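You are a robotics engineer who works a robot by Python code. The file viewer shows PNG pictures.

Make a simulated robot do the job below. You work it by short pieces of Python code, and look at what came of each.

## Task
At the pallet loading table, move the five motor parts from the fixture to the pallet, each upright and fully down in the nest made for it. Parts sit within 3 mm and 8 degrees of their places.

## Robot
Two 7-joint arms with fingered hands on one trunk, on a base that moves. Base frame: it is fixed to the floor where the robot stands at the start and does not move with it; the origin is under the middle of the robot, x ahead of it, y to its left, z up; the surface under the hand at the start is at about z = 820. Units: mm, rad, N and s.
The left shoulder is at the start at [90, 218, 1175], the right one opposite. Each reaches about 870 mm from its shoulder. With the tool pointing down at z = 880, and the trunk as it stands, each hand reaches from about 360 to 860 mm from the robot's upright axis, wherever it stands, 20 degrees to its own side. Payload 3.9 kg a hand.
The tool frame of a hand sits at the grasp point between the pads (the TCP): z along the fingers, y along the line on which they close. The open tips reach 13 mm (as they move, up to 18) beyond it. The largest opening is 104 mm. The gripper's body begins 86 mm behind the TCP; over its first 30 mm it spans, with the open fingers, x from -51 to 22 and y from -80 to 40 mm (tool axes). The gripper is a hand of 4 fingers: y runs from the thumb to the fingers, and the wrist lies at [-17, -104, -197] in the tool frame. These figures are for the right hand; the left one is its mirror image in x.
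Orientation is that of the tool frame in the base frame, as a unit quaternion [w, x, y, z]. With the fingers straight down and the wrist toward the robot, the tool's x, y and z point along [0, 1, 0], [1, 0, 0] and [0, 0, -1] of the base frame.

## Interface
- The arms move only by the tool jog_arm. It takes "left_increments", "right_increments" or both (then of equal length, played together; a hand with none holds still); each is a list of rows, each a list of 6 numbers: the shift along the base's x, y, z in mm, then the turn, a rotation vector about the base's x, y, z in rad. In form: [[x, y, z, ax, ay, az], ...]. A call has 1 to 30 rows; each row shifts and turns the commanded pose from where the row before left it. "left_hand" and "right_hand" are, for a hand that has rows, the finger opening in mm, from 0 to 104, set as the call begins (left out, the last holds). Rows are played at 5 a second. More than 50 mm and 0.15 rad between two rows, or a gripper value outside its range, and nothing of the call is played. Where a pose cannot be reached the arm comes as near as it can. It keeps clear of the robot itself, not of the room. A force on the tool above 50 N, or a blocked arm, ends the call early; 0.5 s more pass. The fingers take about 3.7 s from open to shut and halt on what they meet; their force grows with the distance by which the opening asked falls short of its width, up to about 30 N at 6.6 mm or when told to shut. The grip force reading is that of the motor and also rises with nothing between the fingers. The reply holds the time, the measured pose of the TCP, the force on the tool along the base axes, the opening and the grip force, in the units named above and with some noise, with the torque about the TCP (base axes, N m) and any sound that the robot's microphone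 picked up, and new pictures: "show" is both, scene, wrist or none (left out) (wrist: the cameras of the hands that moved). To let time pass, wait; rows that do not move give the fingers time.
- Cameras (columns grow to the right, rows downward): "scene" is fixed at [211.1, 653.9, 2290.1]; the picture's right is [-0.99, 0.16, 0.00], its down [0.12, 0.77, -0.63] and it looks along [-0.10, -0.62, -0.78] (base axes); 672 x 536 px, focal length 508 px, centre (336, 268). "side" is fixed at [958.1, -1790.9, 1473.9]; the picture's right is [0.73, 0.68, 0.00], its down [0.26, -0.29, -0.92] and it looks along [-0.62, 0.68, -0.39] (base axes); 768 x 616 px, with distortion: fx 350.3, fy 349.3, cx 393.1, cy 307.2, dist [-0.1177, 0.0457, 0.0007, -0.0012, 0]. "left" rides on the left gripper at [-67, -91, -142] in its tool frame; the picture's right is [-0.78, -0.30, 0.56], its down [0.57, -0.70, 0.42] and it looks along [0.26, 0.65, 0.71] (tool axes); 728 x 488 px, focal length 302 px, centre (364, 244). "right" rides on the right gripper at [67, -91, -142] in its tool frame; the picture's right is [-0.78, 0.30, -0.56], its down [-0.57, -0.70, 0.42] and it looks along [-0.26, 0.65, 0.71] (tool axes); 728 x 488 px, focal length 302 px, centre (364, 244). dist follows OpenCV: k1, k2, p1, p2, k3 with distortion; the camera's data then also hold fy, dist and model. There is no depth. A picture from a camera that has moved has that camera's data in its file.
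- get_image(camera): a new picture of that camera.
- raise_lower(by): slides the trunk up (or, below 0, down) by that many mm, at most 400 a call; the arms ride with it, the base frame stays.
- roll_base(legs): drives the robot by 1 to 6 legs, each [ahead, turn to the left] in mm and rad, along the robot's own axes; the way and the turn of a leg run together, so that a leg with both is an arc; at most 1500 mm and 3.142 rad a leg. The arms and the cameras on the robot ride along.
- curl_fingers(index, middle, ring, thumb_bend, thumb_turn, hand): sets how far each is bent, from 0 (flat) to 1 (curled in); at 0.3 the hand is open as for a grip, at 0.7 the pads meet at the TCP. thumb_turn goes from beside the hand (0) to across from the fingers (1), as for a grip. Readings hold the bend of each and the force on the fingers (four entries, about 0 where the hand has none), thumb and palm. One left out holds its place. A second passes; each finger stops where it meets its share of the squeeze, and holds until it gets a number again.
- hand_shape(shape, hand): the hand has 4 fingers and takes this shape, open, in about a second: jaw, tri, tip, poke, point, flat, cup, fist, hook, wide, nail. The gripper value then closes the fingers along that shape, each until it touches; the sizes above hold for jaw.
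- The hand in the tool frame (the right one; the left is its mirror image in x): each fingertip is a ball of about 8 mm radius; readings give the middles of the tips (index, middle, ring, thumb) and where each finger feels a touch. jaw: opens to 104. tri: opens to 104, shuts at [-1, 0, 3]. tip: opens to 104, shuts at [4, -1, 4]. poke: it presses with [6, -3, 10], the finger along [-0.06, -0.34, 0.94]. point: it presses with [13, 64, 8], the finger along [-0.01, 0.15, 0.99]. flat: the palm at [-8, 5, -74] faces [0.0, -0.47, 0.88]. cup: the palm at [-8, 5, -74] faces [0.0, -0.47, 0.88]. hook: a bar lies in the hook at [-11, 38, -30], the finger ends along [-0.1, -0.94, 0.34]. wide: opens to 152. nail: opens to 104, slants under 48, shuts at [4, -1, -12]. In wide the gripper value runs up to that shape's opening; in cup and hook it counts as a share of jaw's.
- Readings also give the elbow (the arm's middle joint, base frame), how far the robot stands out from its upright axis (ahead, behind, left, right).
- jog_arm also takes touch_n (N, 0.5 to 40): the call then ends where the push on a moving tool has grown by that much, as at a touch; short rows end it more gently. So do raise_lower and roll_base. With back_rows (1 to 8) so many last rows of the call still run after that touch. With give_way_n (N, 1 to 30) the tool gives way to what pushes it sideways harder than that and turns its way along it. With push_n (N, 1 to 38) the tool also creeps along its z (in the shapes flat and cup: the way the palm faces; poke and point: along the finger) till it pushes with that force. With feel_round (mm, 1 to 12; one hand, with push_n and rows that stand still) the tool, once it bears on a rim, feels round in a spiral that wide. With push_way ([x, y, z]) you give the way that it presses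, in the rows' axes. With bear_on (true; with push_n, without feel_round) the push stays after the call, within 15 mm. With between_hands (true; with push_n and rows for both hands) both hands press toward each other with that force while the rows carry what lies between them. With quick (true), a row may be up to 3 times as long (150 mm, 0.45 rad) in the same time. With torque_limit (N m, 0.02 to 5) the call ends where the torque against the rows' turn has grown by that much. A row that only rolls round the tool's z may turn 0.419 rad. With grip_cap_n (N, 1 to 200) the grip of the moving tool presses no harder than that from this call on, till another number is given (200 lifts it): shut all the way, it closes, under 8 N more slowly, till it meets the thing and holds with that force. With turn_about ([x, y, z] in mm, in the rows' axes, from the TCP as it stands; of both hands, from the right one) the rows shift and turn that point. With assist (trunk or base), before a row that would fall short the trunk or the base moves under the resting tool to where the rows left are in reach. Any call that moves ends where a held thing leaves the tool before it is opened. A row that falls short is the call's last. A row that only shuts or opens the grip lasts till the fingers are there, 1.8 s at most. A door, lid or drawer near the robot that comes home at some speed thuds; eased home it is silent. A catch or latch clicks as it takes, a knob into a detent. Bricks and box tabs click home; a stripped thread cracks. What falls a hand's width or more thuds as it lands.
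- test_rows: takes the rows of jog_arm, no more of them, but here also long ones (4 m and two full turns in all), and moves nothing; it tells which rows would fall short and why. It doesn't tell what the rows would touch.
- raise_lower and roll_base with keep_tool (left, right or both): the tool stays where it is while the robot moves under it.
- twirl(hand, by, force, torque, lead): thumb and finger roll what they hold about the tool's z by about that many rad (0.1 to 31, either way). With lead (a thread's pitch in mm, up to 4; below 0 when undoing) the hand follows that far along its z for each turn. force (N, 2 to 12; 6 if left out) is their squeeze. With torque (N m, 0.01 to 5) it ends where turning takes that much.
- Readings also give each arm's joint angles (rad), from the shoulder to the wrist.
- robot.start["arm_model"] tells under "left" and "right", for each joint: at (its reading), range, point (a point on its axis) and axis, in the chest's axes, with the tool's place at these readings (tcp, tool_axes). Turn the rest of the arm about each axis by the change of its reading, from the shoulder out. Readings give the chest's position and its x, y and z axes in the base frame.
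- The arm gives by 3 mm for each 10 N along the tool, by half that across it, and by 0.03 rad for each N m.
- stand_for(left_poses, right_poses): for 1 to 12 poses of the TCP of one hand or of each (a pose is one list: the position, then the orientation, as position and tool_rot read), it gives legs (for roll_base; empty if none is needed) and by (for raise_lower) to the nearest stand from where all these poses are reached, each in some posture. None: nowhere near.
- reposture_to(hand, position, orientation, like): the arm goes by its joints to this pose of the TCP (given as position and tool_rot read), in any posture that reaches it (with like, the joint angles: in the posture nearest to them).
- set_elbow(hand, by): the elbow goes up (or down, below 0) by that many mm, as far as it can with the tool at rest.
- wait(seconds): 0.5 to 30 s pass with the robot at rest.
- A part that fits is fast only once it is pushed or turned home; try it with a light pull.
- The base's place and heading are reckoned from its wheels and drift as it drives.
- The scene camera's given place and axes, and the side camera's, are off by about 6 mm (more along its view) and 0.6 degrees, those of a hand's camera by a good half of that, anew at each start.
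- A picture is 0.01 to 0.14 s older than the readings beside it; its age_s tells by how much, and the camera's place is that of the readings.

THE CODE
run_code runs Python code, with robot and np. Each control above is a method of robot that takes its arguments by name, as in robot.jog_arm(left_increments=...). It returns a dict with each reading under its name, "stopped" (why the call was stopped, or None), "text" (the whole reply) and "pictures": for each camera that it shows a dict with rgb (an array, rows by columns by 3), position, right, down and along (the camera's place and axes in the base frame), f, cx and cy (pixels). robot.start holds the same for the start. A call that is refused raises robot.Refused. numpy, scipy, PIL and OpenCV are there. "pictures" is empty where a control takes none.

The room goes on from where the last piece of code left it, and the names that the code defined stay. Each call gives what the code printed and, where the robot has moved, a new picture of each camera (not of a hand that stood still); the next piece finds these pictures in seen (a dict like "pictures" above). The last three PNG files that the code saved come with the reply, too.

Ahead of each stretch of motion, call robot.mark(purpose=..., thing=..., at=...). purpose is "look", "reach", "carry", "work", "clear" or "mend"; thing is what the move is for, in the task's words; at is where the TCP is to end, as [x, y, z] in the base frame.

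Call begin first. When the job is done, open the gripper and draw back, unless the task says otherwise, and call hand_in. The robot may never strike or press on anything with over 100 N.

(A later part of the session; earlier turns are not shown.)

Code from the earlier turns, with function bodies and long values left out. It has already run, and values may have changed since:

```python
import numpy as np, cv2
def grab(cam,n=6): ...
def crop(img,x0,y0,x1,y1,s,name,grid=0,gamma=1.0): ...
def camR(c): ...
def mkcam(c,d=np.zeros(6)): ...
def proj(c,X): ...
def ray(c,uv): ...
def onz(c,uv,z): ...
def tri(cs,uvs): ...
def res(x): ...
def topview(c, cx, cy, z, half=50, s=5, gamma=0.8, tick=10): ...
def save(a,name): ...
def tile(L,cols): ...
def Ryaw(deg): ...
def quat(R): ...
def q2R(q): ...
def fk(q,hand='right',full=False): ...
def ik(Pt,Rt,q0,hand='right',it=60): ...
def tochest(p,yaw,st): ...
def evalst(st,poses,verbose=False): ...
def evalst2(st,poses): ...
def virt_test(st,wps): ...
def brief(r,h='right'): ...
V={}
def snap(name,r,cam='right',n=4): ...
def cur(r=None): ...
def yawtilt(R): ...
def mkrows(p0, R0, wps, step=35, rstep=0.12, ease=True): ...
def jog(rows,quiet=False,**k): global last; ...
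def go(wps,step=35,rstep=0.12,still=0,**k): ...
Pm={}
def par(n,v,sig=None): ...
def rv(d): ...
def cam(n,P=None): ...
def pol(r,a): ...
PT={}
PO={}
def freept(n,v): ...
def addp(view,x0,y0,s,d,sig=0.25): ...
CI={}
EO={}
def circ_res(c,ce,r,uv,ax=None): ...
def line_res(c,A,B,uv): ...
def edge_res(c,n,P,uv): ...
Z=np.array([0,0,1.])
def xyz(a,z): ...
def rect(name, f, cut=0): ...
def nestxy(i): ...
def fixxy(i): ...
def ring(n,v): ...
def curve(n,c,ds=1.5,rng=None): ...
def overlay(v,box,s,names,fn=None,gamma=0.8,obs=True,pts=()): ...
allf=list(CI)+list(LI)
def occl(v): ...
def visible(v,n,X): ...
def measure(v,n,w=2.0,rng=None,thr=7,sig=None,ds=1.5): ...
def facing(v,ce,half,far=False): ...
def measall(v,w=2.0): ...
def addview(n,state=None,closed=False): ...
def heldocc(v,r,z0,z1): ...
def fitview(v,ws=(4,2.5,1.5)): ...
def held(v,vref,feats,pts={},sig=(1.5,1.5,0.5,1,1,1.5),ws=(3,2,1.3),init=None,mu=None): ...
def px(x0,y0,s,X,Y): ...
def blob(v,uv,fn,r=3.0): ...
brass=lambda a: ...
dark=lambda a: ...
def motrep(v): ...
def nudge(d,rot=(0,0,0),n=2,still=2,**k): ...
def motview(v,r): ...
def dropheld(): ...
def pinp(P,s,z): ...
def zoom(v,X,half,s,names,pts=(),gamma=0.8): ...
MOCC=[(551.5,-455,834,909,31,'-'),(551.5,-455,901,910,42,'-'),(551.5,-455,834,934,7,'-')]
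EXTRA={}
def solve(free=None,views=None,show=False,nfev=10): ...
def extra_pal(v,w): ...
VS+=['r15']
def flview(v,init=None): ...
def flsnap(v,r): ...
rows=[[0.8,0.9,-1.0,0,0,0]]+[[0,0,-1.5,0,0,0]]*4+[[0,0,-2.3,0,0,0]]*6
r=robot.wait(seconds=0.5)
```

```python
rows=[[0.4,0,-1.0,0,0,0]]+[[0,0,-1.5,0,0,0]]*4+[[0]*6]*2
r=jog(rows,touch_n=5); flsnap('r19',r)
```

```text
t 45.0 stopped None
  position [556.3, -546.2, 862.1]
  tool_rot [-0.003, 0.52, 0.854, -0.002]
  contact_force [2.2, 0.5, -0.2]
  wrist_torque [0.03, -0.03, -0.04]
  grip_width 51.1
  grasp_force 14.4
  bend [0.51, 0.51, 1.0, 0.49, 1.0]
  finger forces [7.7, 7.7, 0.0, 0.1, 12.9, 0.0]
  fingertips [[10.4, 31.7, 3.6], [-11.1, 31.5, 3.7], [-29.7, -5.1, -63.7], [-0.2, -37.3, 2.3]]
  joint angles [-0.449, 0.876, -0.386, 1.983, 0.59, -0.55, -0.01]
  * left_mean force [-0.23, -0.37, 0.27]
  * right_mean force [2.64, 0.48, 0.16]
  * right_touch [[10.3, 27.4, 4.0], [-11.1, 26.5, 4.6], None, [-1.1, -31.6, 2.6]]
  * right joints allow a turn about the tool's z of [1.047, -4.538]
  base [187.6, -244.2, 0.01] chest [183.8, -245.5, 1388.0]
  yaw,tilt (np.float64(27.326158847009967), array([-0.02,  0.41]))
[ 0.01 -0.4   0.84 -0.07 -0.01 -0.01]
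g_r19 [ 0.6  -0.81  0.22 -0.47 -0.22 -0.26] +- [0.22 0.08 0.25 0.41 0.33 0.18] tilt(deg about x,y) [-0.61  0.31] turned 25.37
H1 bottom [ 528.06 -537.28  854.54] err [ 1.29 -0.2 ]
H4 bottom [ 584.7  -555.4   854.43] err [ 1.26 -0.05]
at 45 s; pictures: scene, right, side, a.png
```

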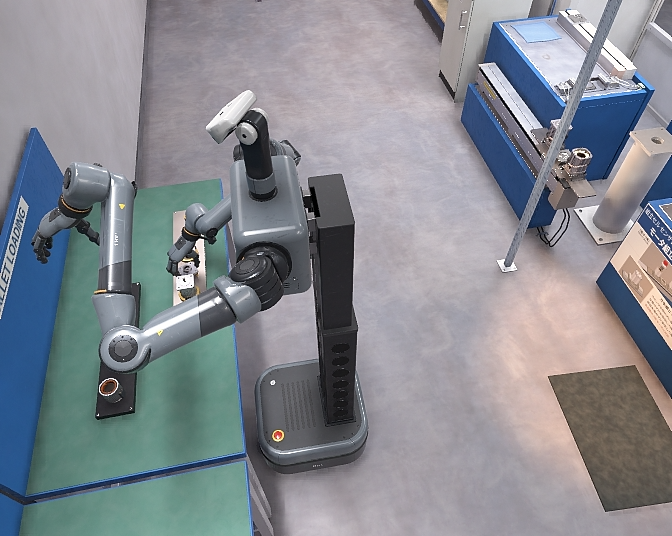

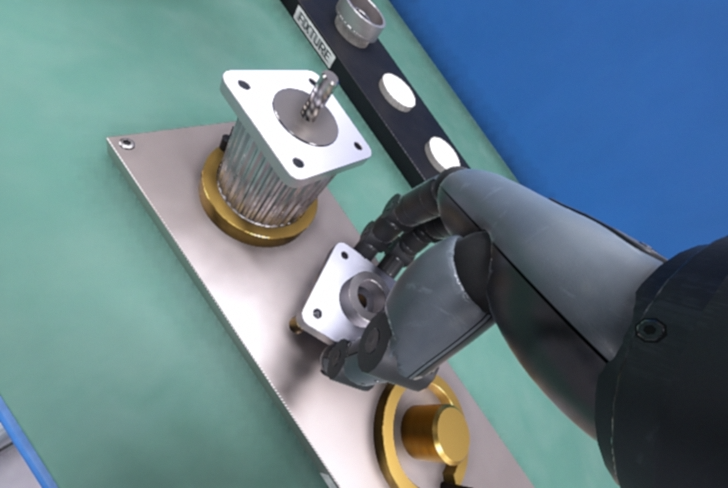

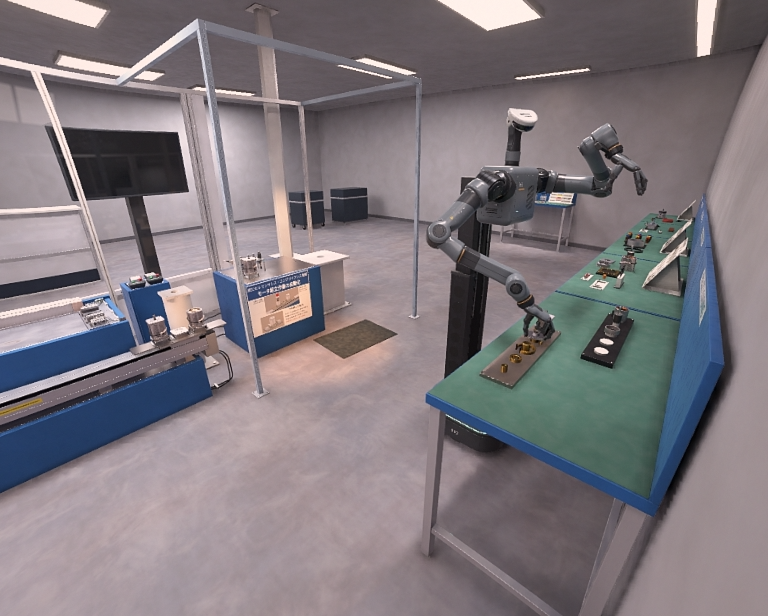

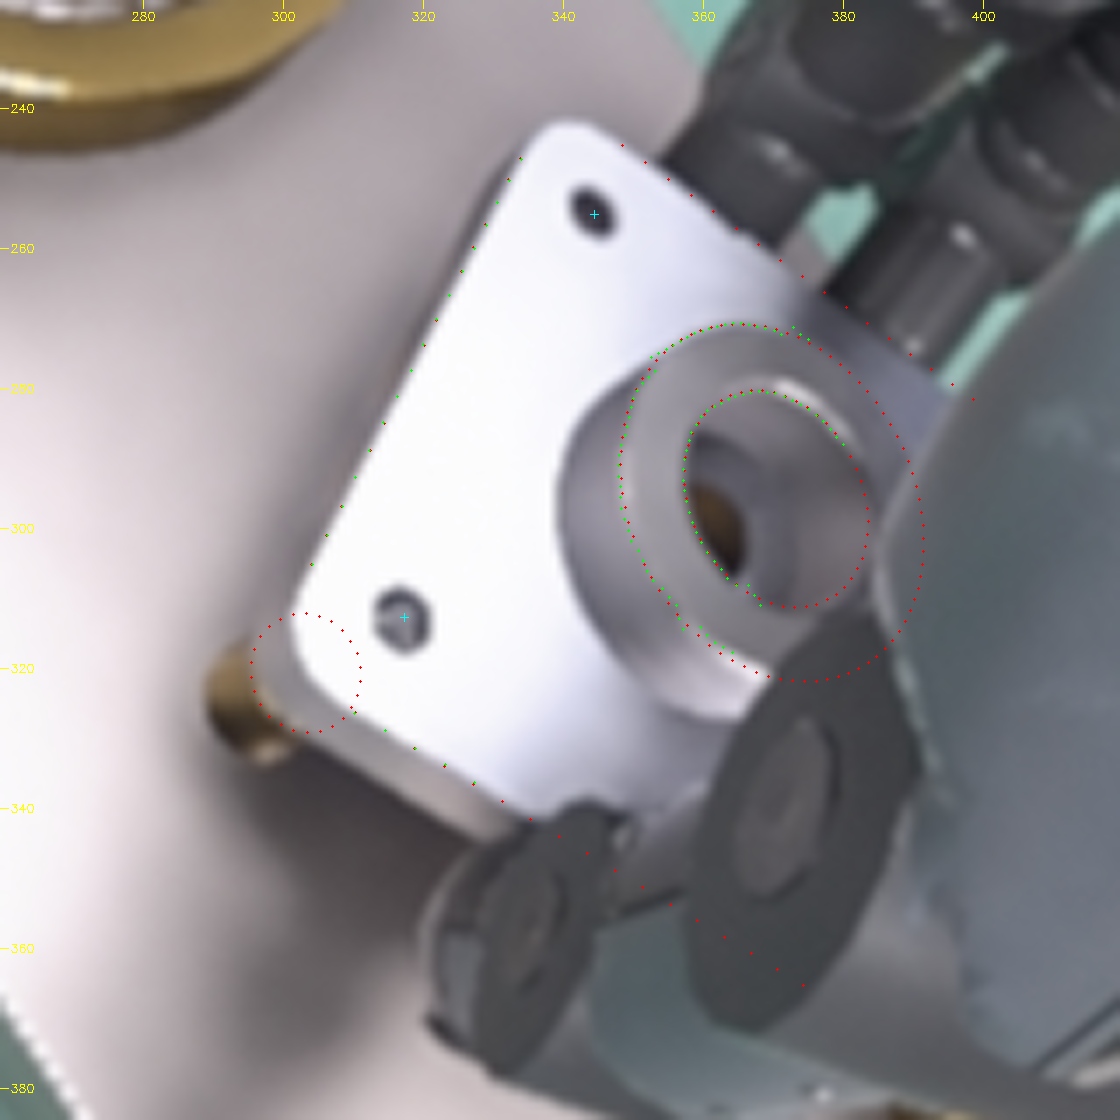

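```python
rows=[[0.4,0,-2,0,0,0]]+[[0,0,-2,0,0,0]]*6
r=jog(rows,touch_n=6); flsnap('r20',r)
```

```text
t 47.0 stopped stopped in row 7 (right hand): the force on the tool changed by as much as was asked; the commanded pose now lies on the row's line, as far along as the tool got
  position [557.0, -546.7, 852.9]
  tool_rot [-0.002, 0.519, 0.855, 0.0]
  contact_force [2.6, -0.6, 2.2]
  wrist_torque [0.02, -0.06, 0.0]
  grip_width 51.1
  grasp_force 14.3
  bend [0.51, 0.52, 1.0, 0.49, 0.99]
  finger forces [7.6, 7.3, 0.1, 0.1, 13.4, 0.0]
  fingertips [[10.4, 31.7, 3.6], [-11.1, 31.5, 3.7], [-29.7, -5.1, -63.7], [0.4, -36.8, 3.0]]
  joint angles [-0.438, 0.866, -0.4, 1.955, 0.588, -0.529, -0.023]
  * right_touch [[10.8, 26.6, 3.8], [-10.6, 26.7, 3.7], None, [1.4, -32.5, 2.7]]
  * right joints allow a turn about the tool's z of [1.047, -4.538]
  * stopped in row 7 (right hand) the force on the tool changed by as much as was asked; the commanded pose now lies on the row's line, as far along as the tool got
  base [187.5, -244.2, 0.008] chest [183.4, -245.5, 1387.9]
  yaw,tilt (np.float64(27.483232623269085), array([0.12, 0.2 ]))
[ 0.   -0.65  0.48 -0.05  0.01  0.04]
g_r20 [ 0.23 -0.65  0.29 -0.97 -0.99 -0.93] +- [0.22 0.09 0.25 0.43 0.33 0.18] tilt(deg about x,y) [-1.   -0.77] turned 24.78
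H1 bottom [ 528.43 -536.99  845.76] err [1.67 0.08]
H4 bottom [ 584.88 -555.69  846.85] err [ 1.44 -0.35]
at 47 s; pictures: scene, right, side, a.png
```

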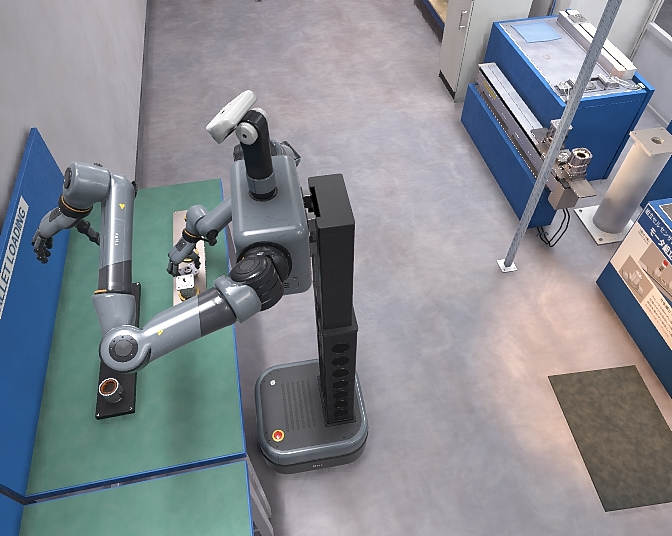

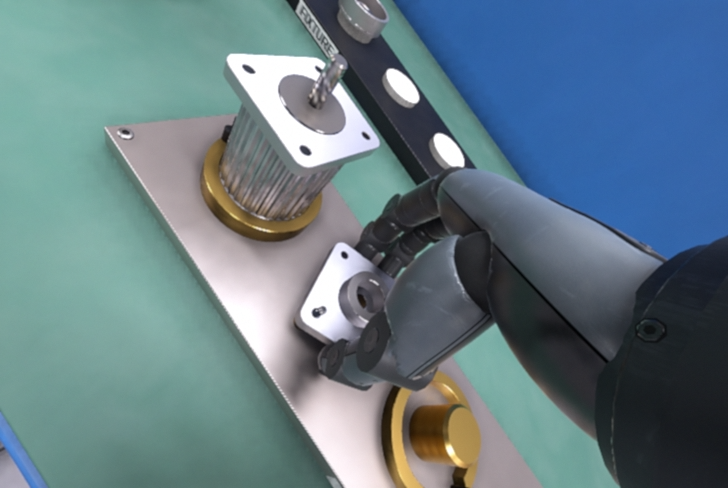

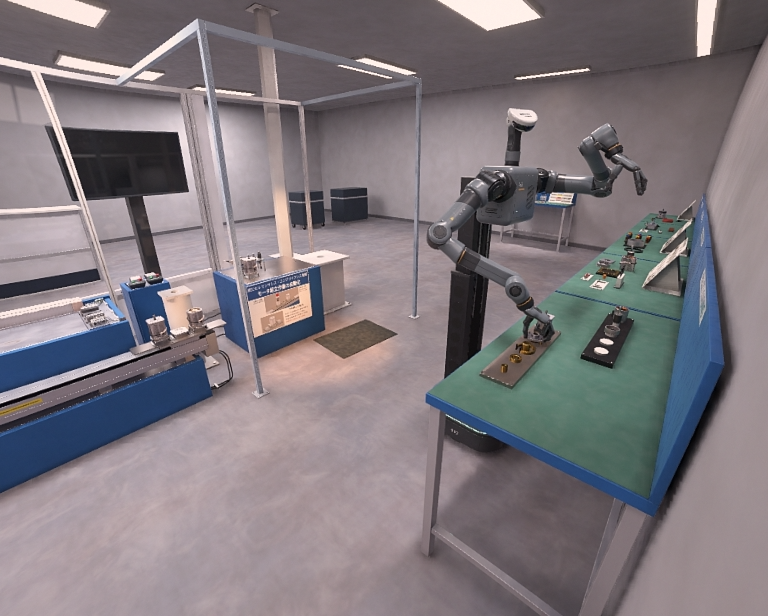

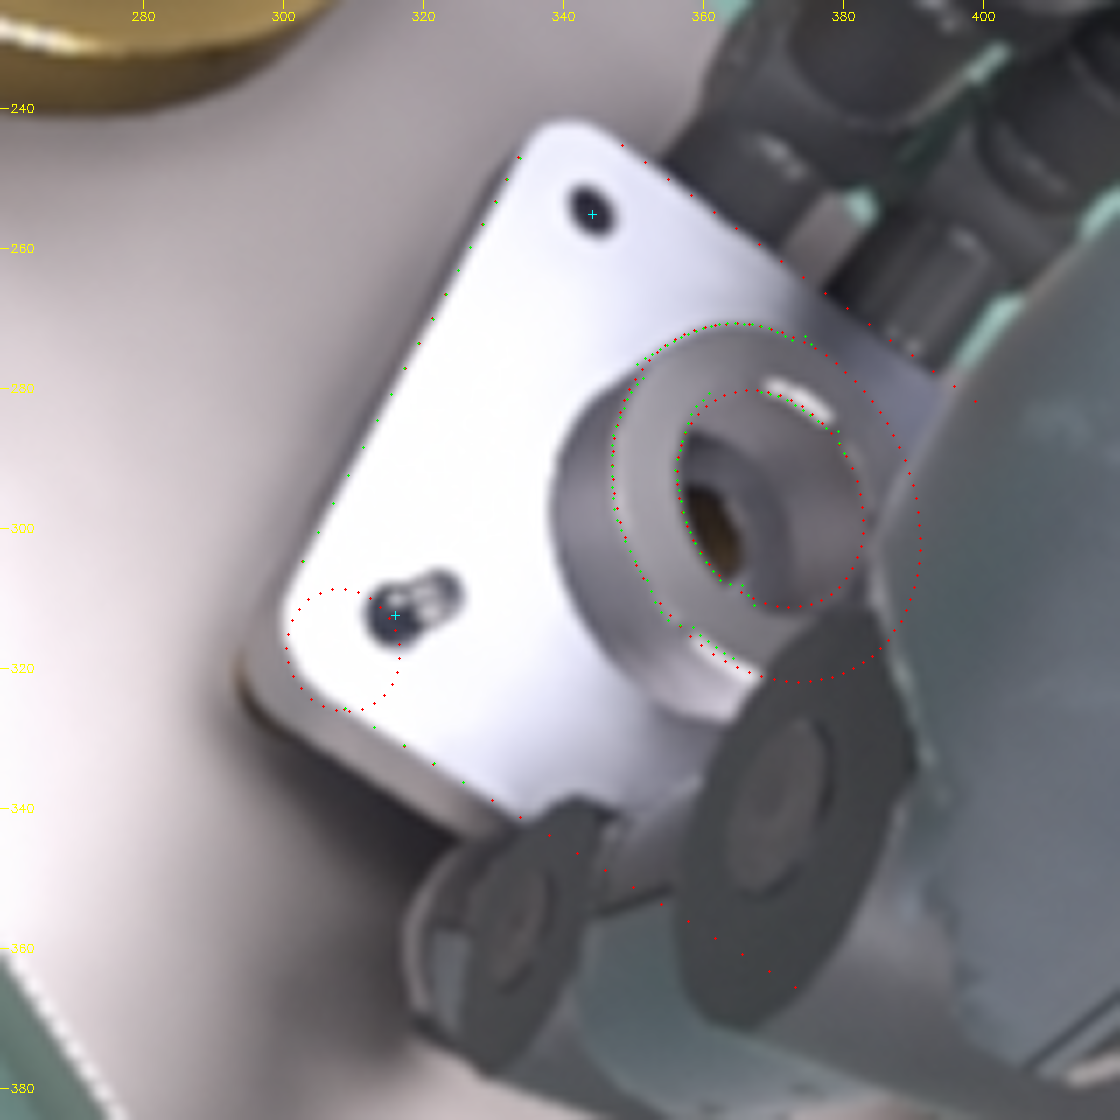

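```python
robot.mark(purpose='clear',thing='flange',at=[557,-546,888])
r=jog([[0]*6],right_hand=76,quiet=True); print(r['right_grip_width'],r['right_finger forces'],cur()[0])
snap('r21',r,'right',3)
if r['right_grip_width']>68:
    robot.mark(purpose='reach',thing='end cap',at=[777,-291,866])
    p=cur()[0]
    r=go([((p[0],p[1],882),27),((p[0]+20,p[1],893),26),((665,-535,900),20),((705,-490,905),15),((770,-312,912),3),((777.3,-290.6,897),2)],still=1)
    snap('r22',r,'right',4); addview('r22',{'M':'in','H':'in'},True)
    overlay('r22',(250,215,430,405),6,['Ci','Co'],'a.png')
CI['pinNb']=lambda P:(pinp(P,-1,P['Pp'][0]),P['NPin'][3])
save(tile([zoom(v,pinp(Pm,-1,848),22,10,['pinNs','pinNb'],[pinp(Pm,-1,z) for z in(846,853,860)]) for v in['r15','r16','r19','r20','r10','r8']],3),'b.png')
```

```text
76.2 [0.1, 0.0, 0.1, 0.0, 0.0, 0.0] [ 556.9 -546.5  851.9]
t 51.7 stopped None
  position [776.8, -289.8, 898.7]
  tool_rot [0.0, 0.695, 0.719, -0.005]
  contact_force [0.0, 0.2, 0.2]
  wrist_torque [-0.01, 0.03, 0.01]
  grip_width 76.2
  grasp_force 0.2
  bend [0.41, 0.41, 0.95, 0.4, 0.99]
  finger forces [0.0, 0.0, 0.0, 0.0, 0.1, 0.0]
  fingertips [[11.4, 45.2, 3.9], [-11.3, 45.5, 4.5], [-30.6, -7.4, -53.7], [-0.3, -47.4, 3.2]]
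  joint angles [0.38, 0.227, -0.784, 1.351, -0.075, -1.026, 0.923]
  * right joints allow a turn about the tool's z of [1.047, -1.92]
  base [187.5, -244.2, 0.008] chest [182.5, -245.0, 1388.9]
  yaw,tilt (np.float64(1.9433586240073002), array([-0.41,  0.4 ]))
at 52 s; pictures: scene, right, side, a.png, b.png
```

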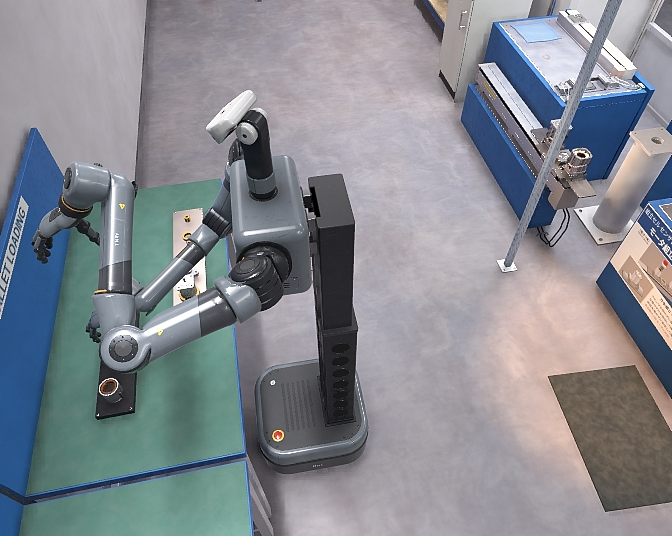

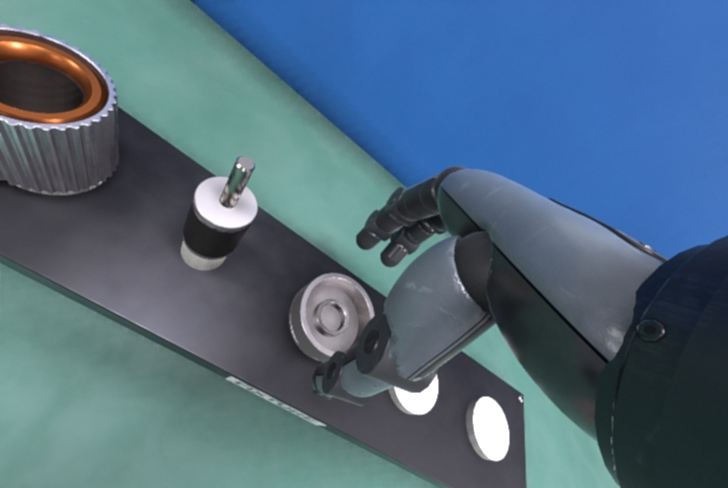

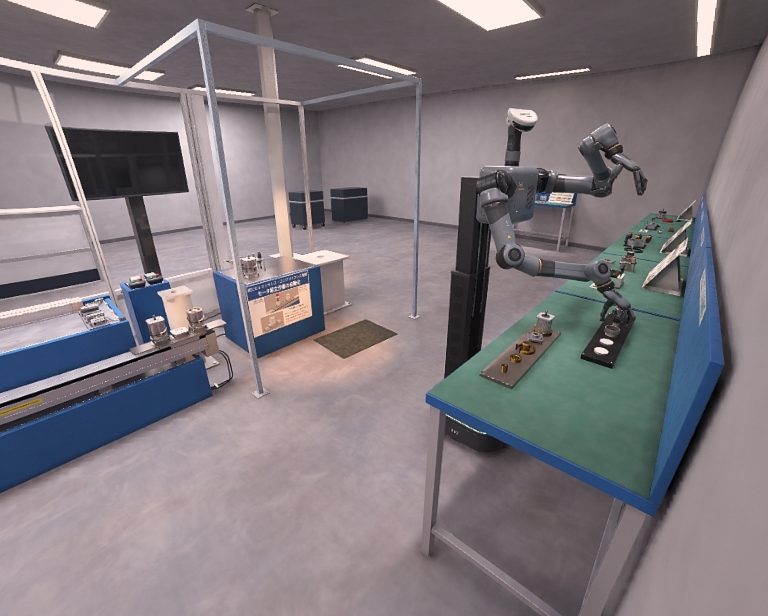

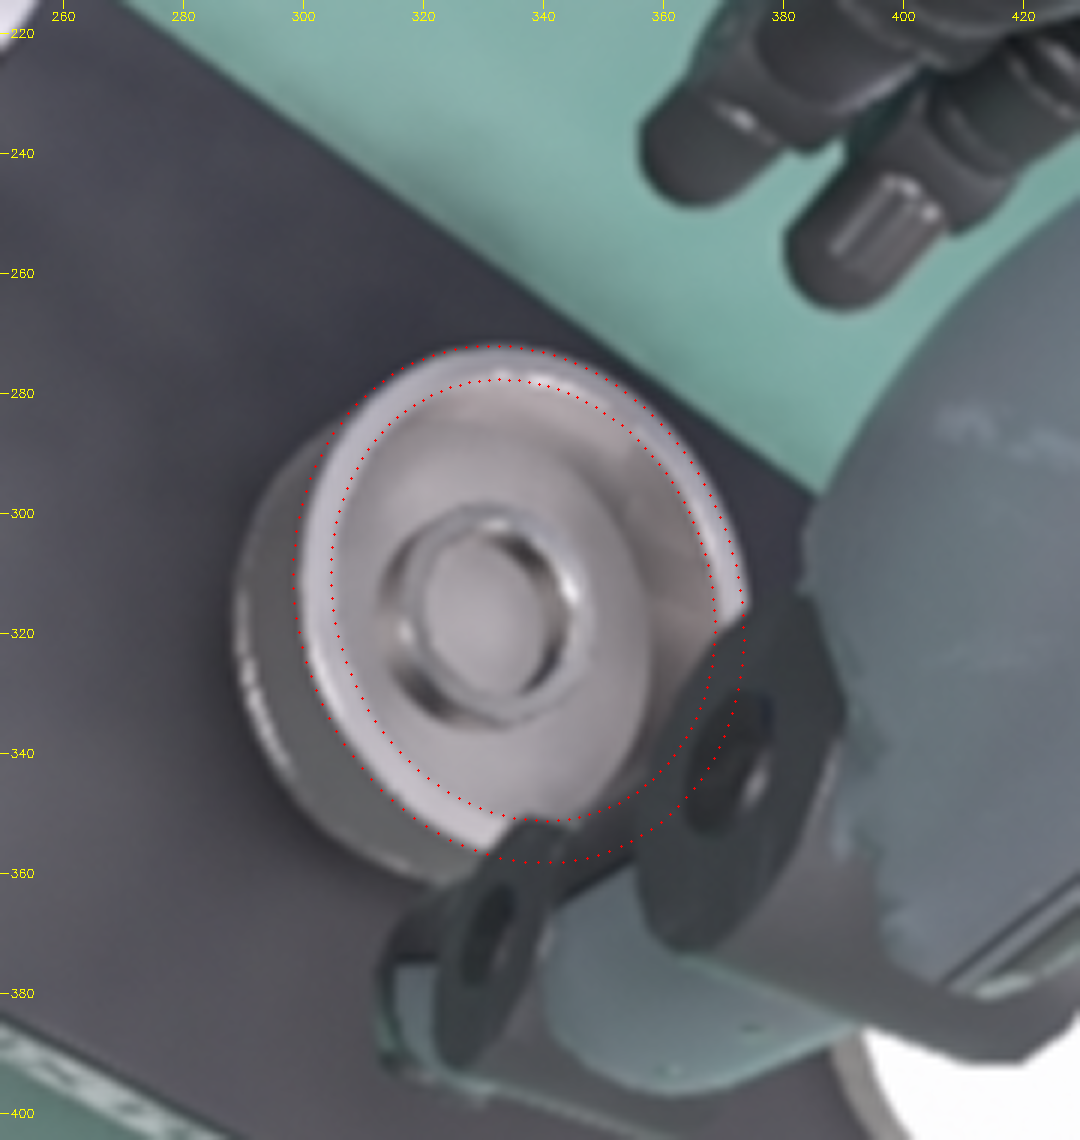

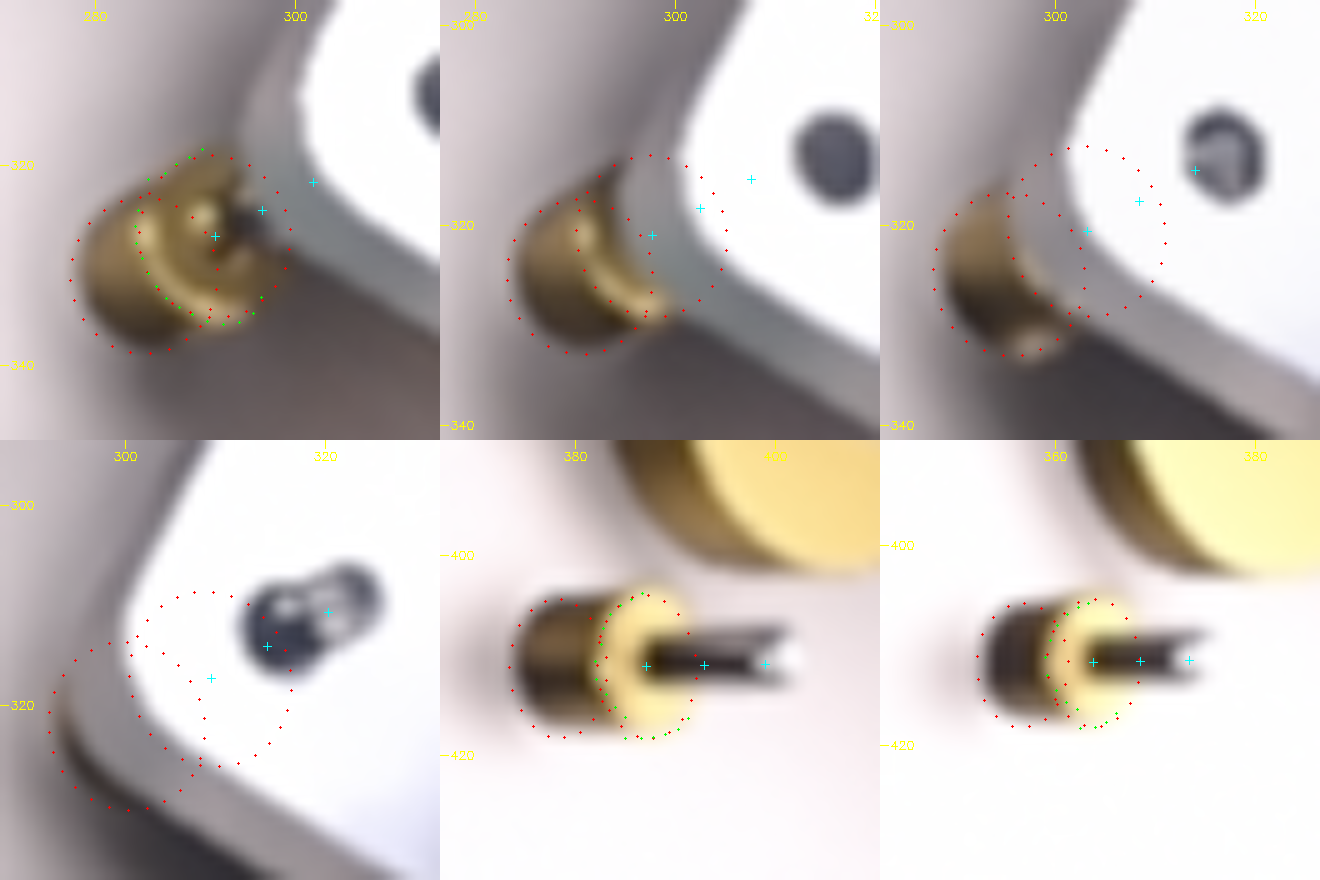

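```python
dropheld()
par('Ms',np.r_[Pm['NM'][:2],909.3,2.0],[3,3,3,3]); par('Hs',np.r_[Pm['NF'][:2],853.3,27.0],[3,3,3,3])
for i,a in zip('1234',[135,45,225,315]):
    for o in['Ms','Hs']: PT[o+i]=(lambda P,o=o,a=a: P[o][:3]+pol(P['rh'][0],P[o][3]+a))
rect('Mse',lambda P:(P['Ms'][:3],P['Ms'][3],P['hs'][0],P['hs'][0]),8); rect('Hse',lambda P:(P['Hs'][:3],P['Hs'][3],P['hs'][0],P['hs'][0]),8)
CI['Msd']=lambda P:(P['Ms'][:3]+Z*P['Md'][0],P['Md'][1])
CI['Hsbi']=lambda P:(P['Hs'][:3]+Z*P['Hb'][0],P['Hb'][1]); CI['Hsbo']=lambda P:(P['Hs'][:3]+Z*P['Hb'][0],P['Hb'][2])
MOCC=[(551.9,-454.5,834,909,31,'Ms'),(551.9,-454.5,901,910,42,'Ms'),(551.9,-454.5,834,934,7,'-')]
HOCC=[(555.2,-546.2,846,854,38,'Hs'),(555.2,-546.2,846,865,17,'Hsb')]
addview('r21',{'M':'in','H':'in'},True); V['r20']['state']={'M':'in','H':'in'}
for v in['r20','r21']: V[v]['occ']=MOCC+HOCC
def seated(v,w):
    st=V[v]['state']
    if st.get('M')=='in':
        for n in['Msd']+['Mse%d'%k for k in range(4)]: measure(v,n,w)
    if st.get('H')=='in':
        for n in['Hsbi','Hsbo']+['Hse%d'%k for k in range(4)]: measure(v,n,w)
for w in(4,2.5,1.5): measall('r21',w); extra_pal('r21',w); solve(['v_r21'],['r21'])
PV=['r15','r16','r19','r21']
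for v in['r17','r18','r20']:
    for k in[k for k in EO if k[0]==v]: del EO[k]
for v in PV:
    for n in['Ms1','Ms3','Ms4']: PO[(v,n)]=(blob(v,proj(cam(v),PT[n](Pm))[0],dark,5.5),0.25)
PO[('r21','Hs2')]=(blob('r21',proj(cam('r21'),PT['Hs2'](Pm))[0],dark,5.5),0.25)
solve(['Ms','Hs'],PV,show=True)
for w in(3,1.5):
    for v in PV: seated(v,w)
    solve(['Ms','Hs'],PV,show=True)
fitview('r22'); VS+=['r16','r19','r21','r22']
solve(show=['Ms','NM','Hs','NF','NPin','Pp','rh','pitch','in_right','he_right'])
EXTRA['seat']=lambda P:np.r_[(P['Ms'][:2]-P['NM'][:2])/0.35,(P['Hs'][:2]-P['NF'][:2]-[-0.3,0])/0.2]
solve(show=['Ms','NM','Hs','NF','NPin','Pp','rh','pitch','in_right','he_right','NS','NC','NR','C','R','S','H','Fp'])
print({v:Pm['v_'+v][:3].round(1).tolist() for v in VS})
overlay('r21',(90,30,520,488),3,['pal0','pal1','pal2','NMo','NMob','NSi','NSo','Msd','Hsbi','Hsbo']+['Mse%d'%k for k in range(4)]+['Hse%d'%k for k in range(4)],'b.png',pts=['Ms1','Ms3','Ms4','Hs1','Hs2']);
```

```text
Ms [ 551.94 -454.62  909.79    2.31] +- [0.12 0.1  0.13 0.09]
Hs [ 555.81 -546.09  853.9    26.67] +- [2.09 0.55 2.37 2.76]
Ms [ 552.2  -454.46  909.59    2.31] +- [0.07 0.06 0.06 0.07]
Hs [ 556.33 -546.22  853.13   26.88] +- [0.19 0.04 0.28 0.17]
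Ms [ 552.2  -454.45  909.59    2.32] +- [0.07 0.06 0.06 0.07]
Hs [ 556.32 -546.22  853.14   26.87] +- [0.19 0.04 0.28 0.17]
r22 [-1.   -0.14 -0.22 -0.02  0.11 -0.13]
Ms [ 552.31 -454.31  909.43    2.32] +- [0.27 0.28 1.02 0.09]
NM [ 551.83 -454.35  848.48   28.56   35.75] +- [0.25 0.27 1.02 0.03 0.03]
Hs [ 555.96 -546.35  853.35   26.83] +- [0.34 0.29 1.06 0.18]
NF [ 554.93 -546.26  846.47    0.     15.9 ] +- [0.28 0.31 1.04 9.53 0.07]
NPin [-17.89  29.83 846.19   4.75 860.68] +- [0.19 0.05 1.04 0.05 1.19]
Pp [834.89  57.65 244.37] +- [1.02 0.05 0.21]
rh [29.8] +- [0.04]
pitch [91.9] +- [0.1]
in_right [ 0.23 -0.36  0.21] +- [0.19 0.16 0.15]
he_right [ 0.71 -0.38 -2.8  -0.45 -0.03 -0.36] +- [0.61 0.5  0.76 0.04 0.04 0.04]
Ms [ 552.21 -454.41  909.41    2.32] +- [0.26 0.28 1.02 0.09]
NM [ 551.86 -454.37  848.34   28.56   35.75] +- [0.25 0.27 1.02 0.03 0.03]
Hs [ 555.28 -546.39  854.23   26.54] +- [0.31 0.29 1.04 0.18]
NF [ 555.04 -546.32  846.26    0.     15.94] +- [0.28 0.3  1.03 9.53 0.07]
NPin [-17.82  29.83 845.97   4.77 860.68] +- [0.18 0.05 1.03 0.05 1.18]
Pp [834.76  57.66 244.4 ] +- [1.02 0.05 0.21]
rh [29.79] +- [0.04]
pitch [91.91] +- [0.1]
in_right [ 0.27 -0.36  0.24] +- [0.18 0.16 0.15]
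he_right [ 0.67 -0.3  -2.72 -0.44 -0.03 -0.36] +- [0.61 0.5  0.76 0.04 0.04 0.04]
NS [ 558.32 -638.32  844.35   28.27   35.87] +- [0.33 0.35 1.03 0.04 0.05]
NC [ 561.17 -729.85  846.54   13.73   21.19] +- [0.38 0.39 1.03 0.06 0.06]
NR [ 564.51 -821.86  856.46    4.09   10.93] +- [0.45 0.46 1.03 0.08 0.06]
C [ 776.1  -290.75  871.47   24.17   28.27] +- [0.26 0.26 1.03 0.03 0.04]
R [ 772.98 -198.81  904.11    4.     14.67] +- [0.31 0.31 1.02 9.53 0.03]
S [ 769.71 -106.81  896.99   25.35   27.16] +- [0.38 0.39 1.03 0.07 0.06]
H [ 779.16 -382.74  856.78    1.87] +- [0.24 0.24 1.03 0.08]
Fp [840.04  55.18 244.89] +- [1.03 0.3  0.25]
{'r0': [0.6, -0.5, -0.9], 'l0': [0.0, -0.1, -0.2], 'r1': [-0.2, -0.7, 0.0], 'l1': [-0.1, 1.2, 0.3], 'r2': [0.2, -0.1, -0.4], 'r3': [0.4, 0.1, 1.0], 'r4': [-0.7, 0.0, 0.3], 'r5': [0.8, -0.2, 0.3], 'r6': [-0.0, 0.3, 0.0], 'r7': [-0.4, 0.2, -0.8], 'r8': [0.2, -0.2, -0.1], 'r9': [0.7, 0.5, -0.5], 'r10': [-0.0, -0.1, 0.2], 'r12': [0.1, -0.1, 0.5], 'r13': [0.0, 0.8, 0.8], 'r15': [-0.3, 0.4, -1.4], 'r16': [0.3, -0.3, -0.0], 'r19': [0.1, -0.3, 0.6], 'r21': [-0.5, -0.3, -0.5], 'r22': [-0.9, 0.1, 0.2]}
at 52 s; pictures: b.png
```

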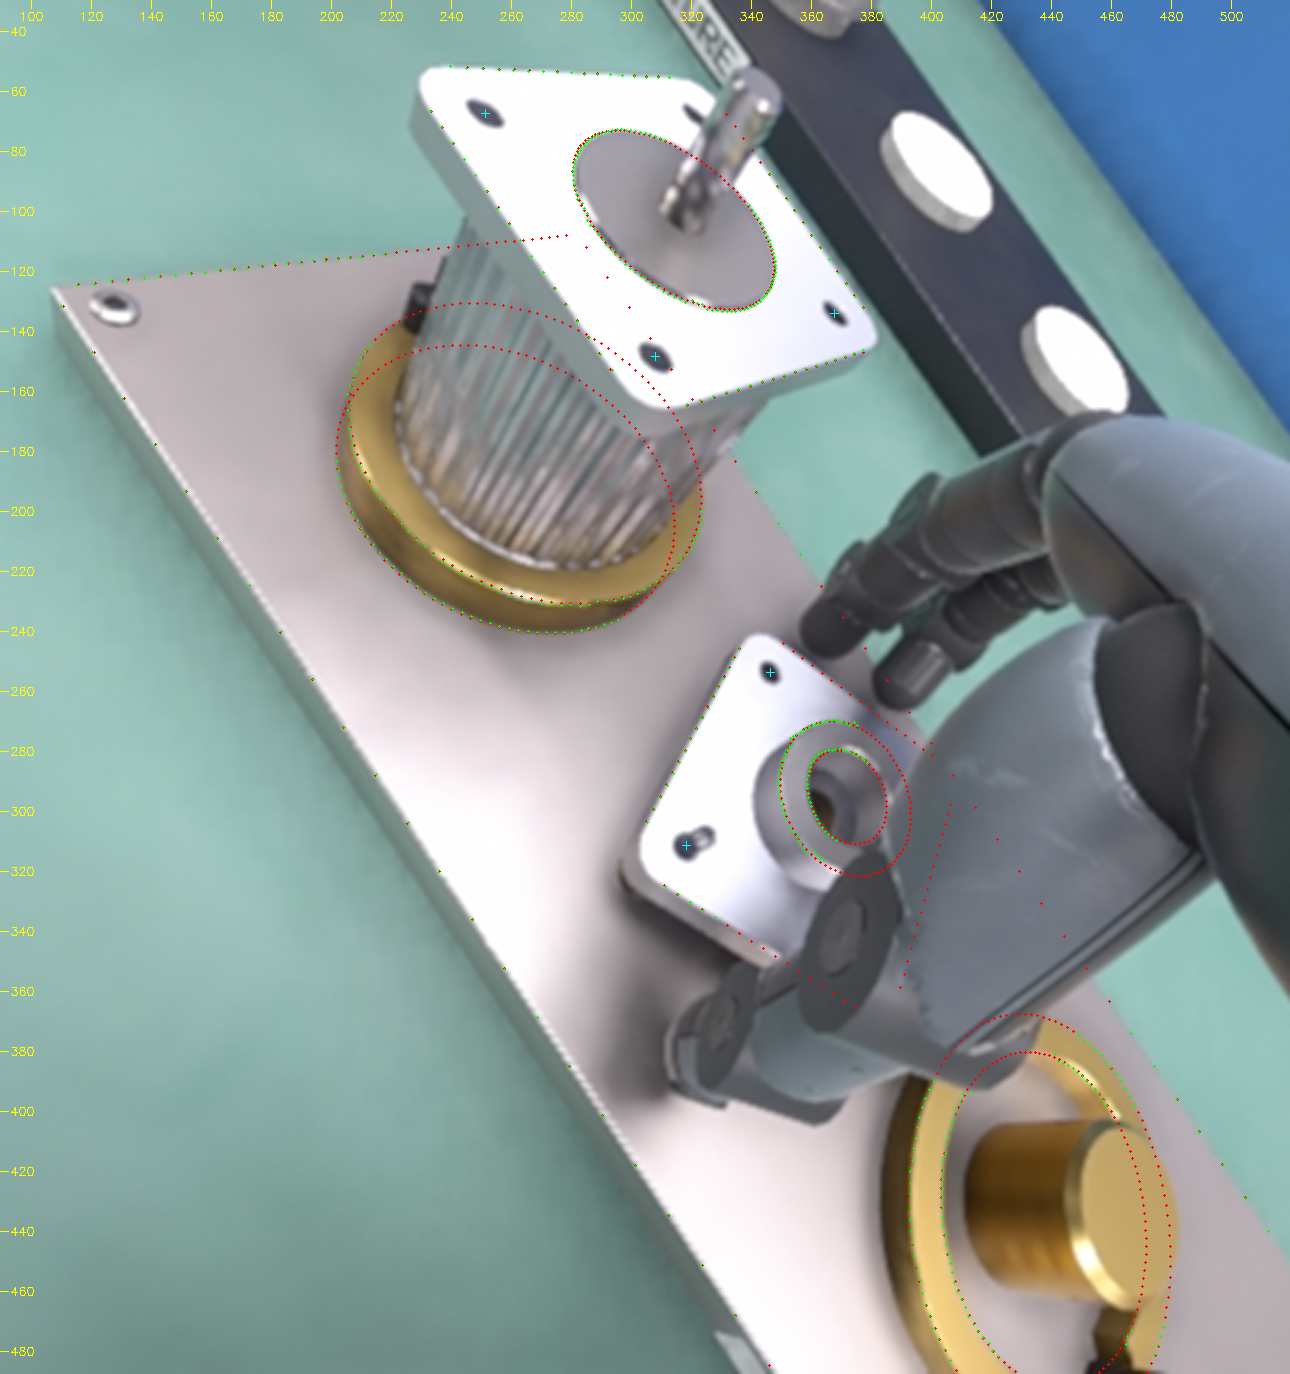

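```python
r=go([((776.6,-290.7,866.5),2)],step=15,right_hand=68,quiet=True)
print(cur()[0],yawtilt(cur()[1]),r['right_fingertips'])
snap('r23',r,'right',3); addview('r23',{'M':'in','H':'in'},True)
r=jog([[0]*6]*3,right_hand=0,grip_cap_n=14)
snap('r24',r,'right',3); addview('r24',{'M':'in','H':'in','C':'held'},True)
save(tile([overlay(v,(270,215,430,385),4,['Ci','Co']) for v in['r23','r24']],2),'a.png')
```

```text
[ 774.7 -291.4  864.2] (np.float64(1.9448474782573337), array([-0.08, -0.08])) [[11.3, 42.0, 3.7], [-10.9, 42.5, 4.2], [-30.6, -7.4, -53.7], [-0.2, -41.6, 3.2]]
t 54.8 stopped None
  position [775.1, -291.3, 864.2]
  tool_rot [0.001, 0.695, 0.719, 0.0]
  contact_force [1.4, 0.5, -0.1]
  wrist_torque [-0.03, 0.0, -0.02]
  grip_width 45.8
  grasp_force 14.3
  bend [0.53, 0.54, 1.0, 0.51, 1.0]
  finger forces [7.1, 7.4, 0.1, 0.1, 14.0, 0.1]
  fingertips [[8.3, 29.3, 4.5], [-12.2, 29.0, 4.3], [-30.1, -6.9, -62.1], [-0.1, -36.5, 2.8]]
  joint angles [0.375, 0.202, -0.798, 1.234, -0.117, -0.918, 0.965]
  * left_mean force [-0.17, 0.13, -0.19]
  * right_mean force [0.15, 0.12, 0.2]
  * right_touch [[7.9, 24.0, 4.0], [-10.1, 24.6, 3.9], None, [0.4, -29.9, 3.1]]
  * right joints allow a turn about the tool's z of [1.047, -1.745]
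  base [187.6, -244.2, 0.008] chest [183.1, -244.8, 1388.9]
  yaw,tilt (np.float64(1.9448474782573337), array([-0.08, -0.08]))
at 55 s; pictures: scene, right, side, a.png
```

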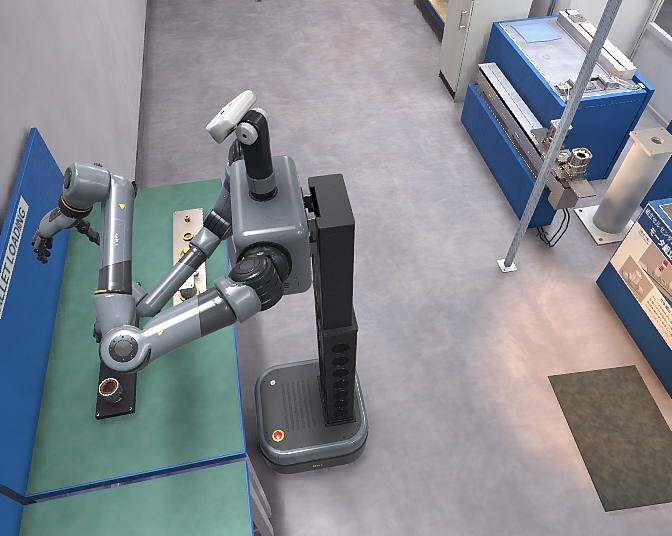

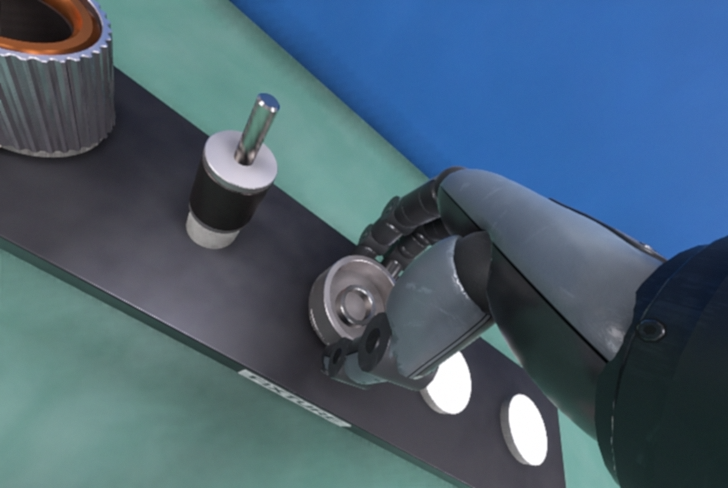

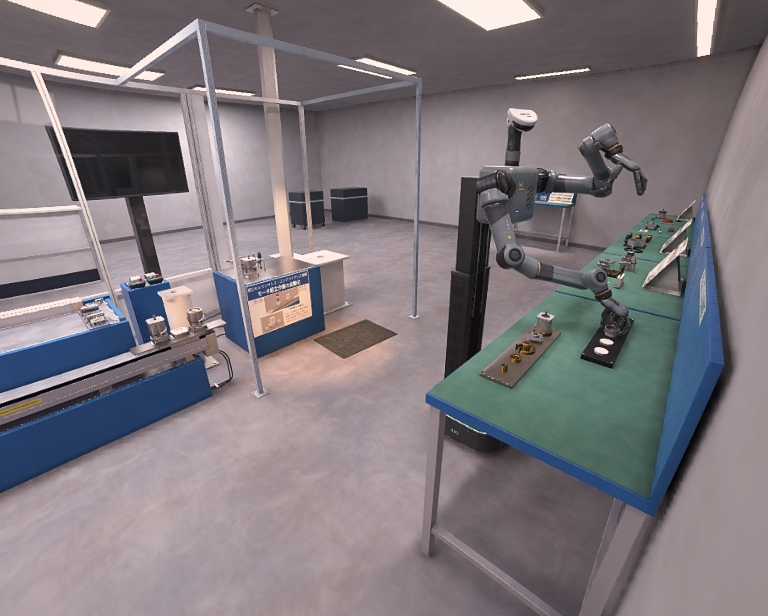

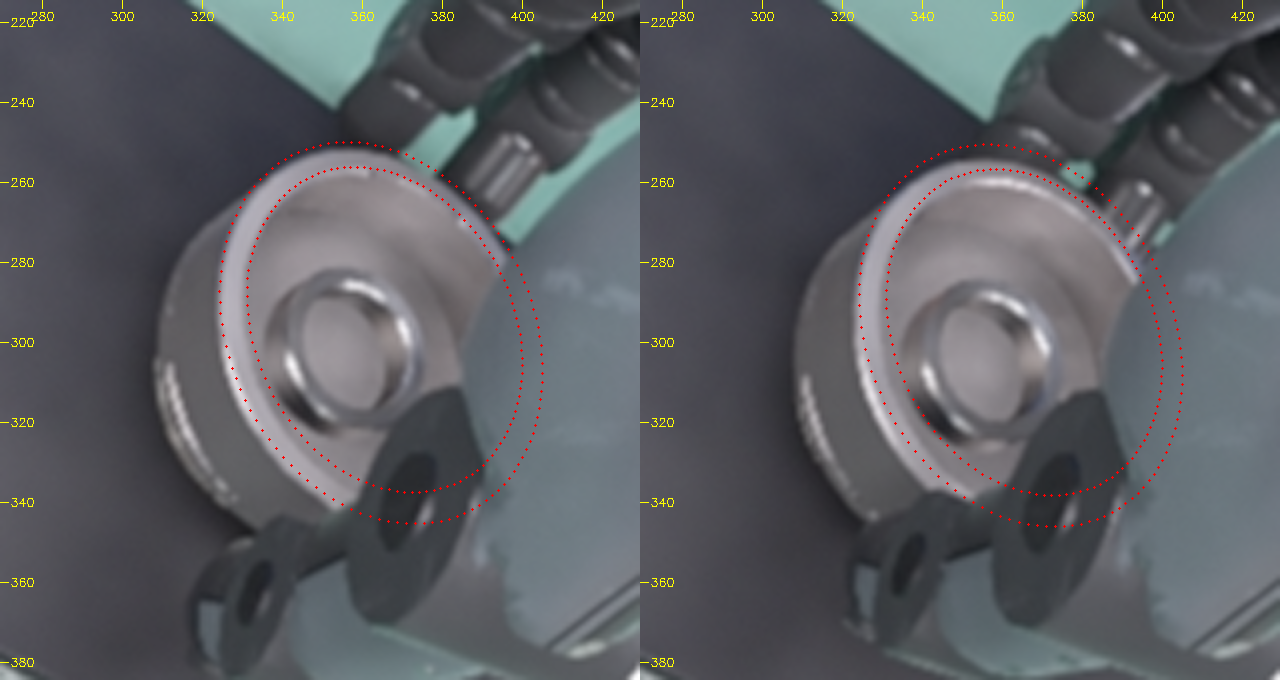

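```python
robot.mark(purpose='carry',thing='end cap',at=[563,-730,859])
p=cur()[0]
r=go([((p[0],p[1],890),2),((p[0]-6,p[1]-20,902),2),((700,-520,905),2),((650,-690,902),2),((610,-724,897),2),((563.8,-730.5,885),2)],step=34,still=2)
snap('r25',r,'right',4); addview('r25',{'M':'in','H':'in','C':'held'},True)
overlay('r25',(250,215,430,405),6,['NCo','NCi'],'a.png')
snap('sd25',r,'side',2); crop(V['sd25']['rgb'],490,310,560,380,12,'b.png',10);
```

```text
t 59.0 stopped None
  position [565.9, -729.4, 884.0]
  tool_rot [0.001, 0.695, 0.719, 0.001]
  contact_force [0.3, 0.2, 0.0]
  wrist_torque [0.02, 0.01, 0.0]
  grip_width 45.4
  grasp_force 14.6
  bend [0.53, 0.54, 1.0, 0.51, 1.0]
  finger forces [6.8, 6.9, 0.0, 0.0, 13.6, 0.0]
  fingertips [[8.3, 29.3, 4.5], [-12.2, 29.0, 4.3], [-30.1, -3.9, -65.2], [-0.1, -36.5, 2.8]]
  joint angles [-0.529, 1.161, -0.264, 1.789, 0.616, -0.311, 0.48]
  * left_mean force [0.48, 0.23, 0.26]
  * right_mean force [-0.25, 0.12, -0.57]
  * right_touch [[8.5, 23.9, 4.9], [-10.1, 24.1, 4.2], None, [-0.3, -30.4, 3.5]]
  * right joints allow a turn about the tool's z of [3.84, -0.175]
  base [187.6, -244.2, 0.008] chest [183.7, -247.0, 1389.5]
  yaw,tilt (np.float64(1.944794103576712), array([ 0.  , -0.16]))
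at 59 s; pictures: scene, right, side, a.png, b.png
```

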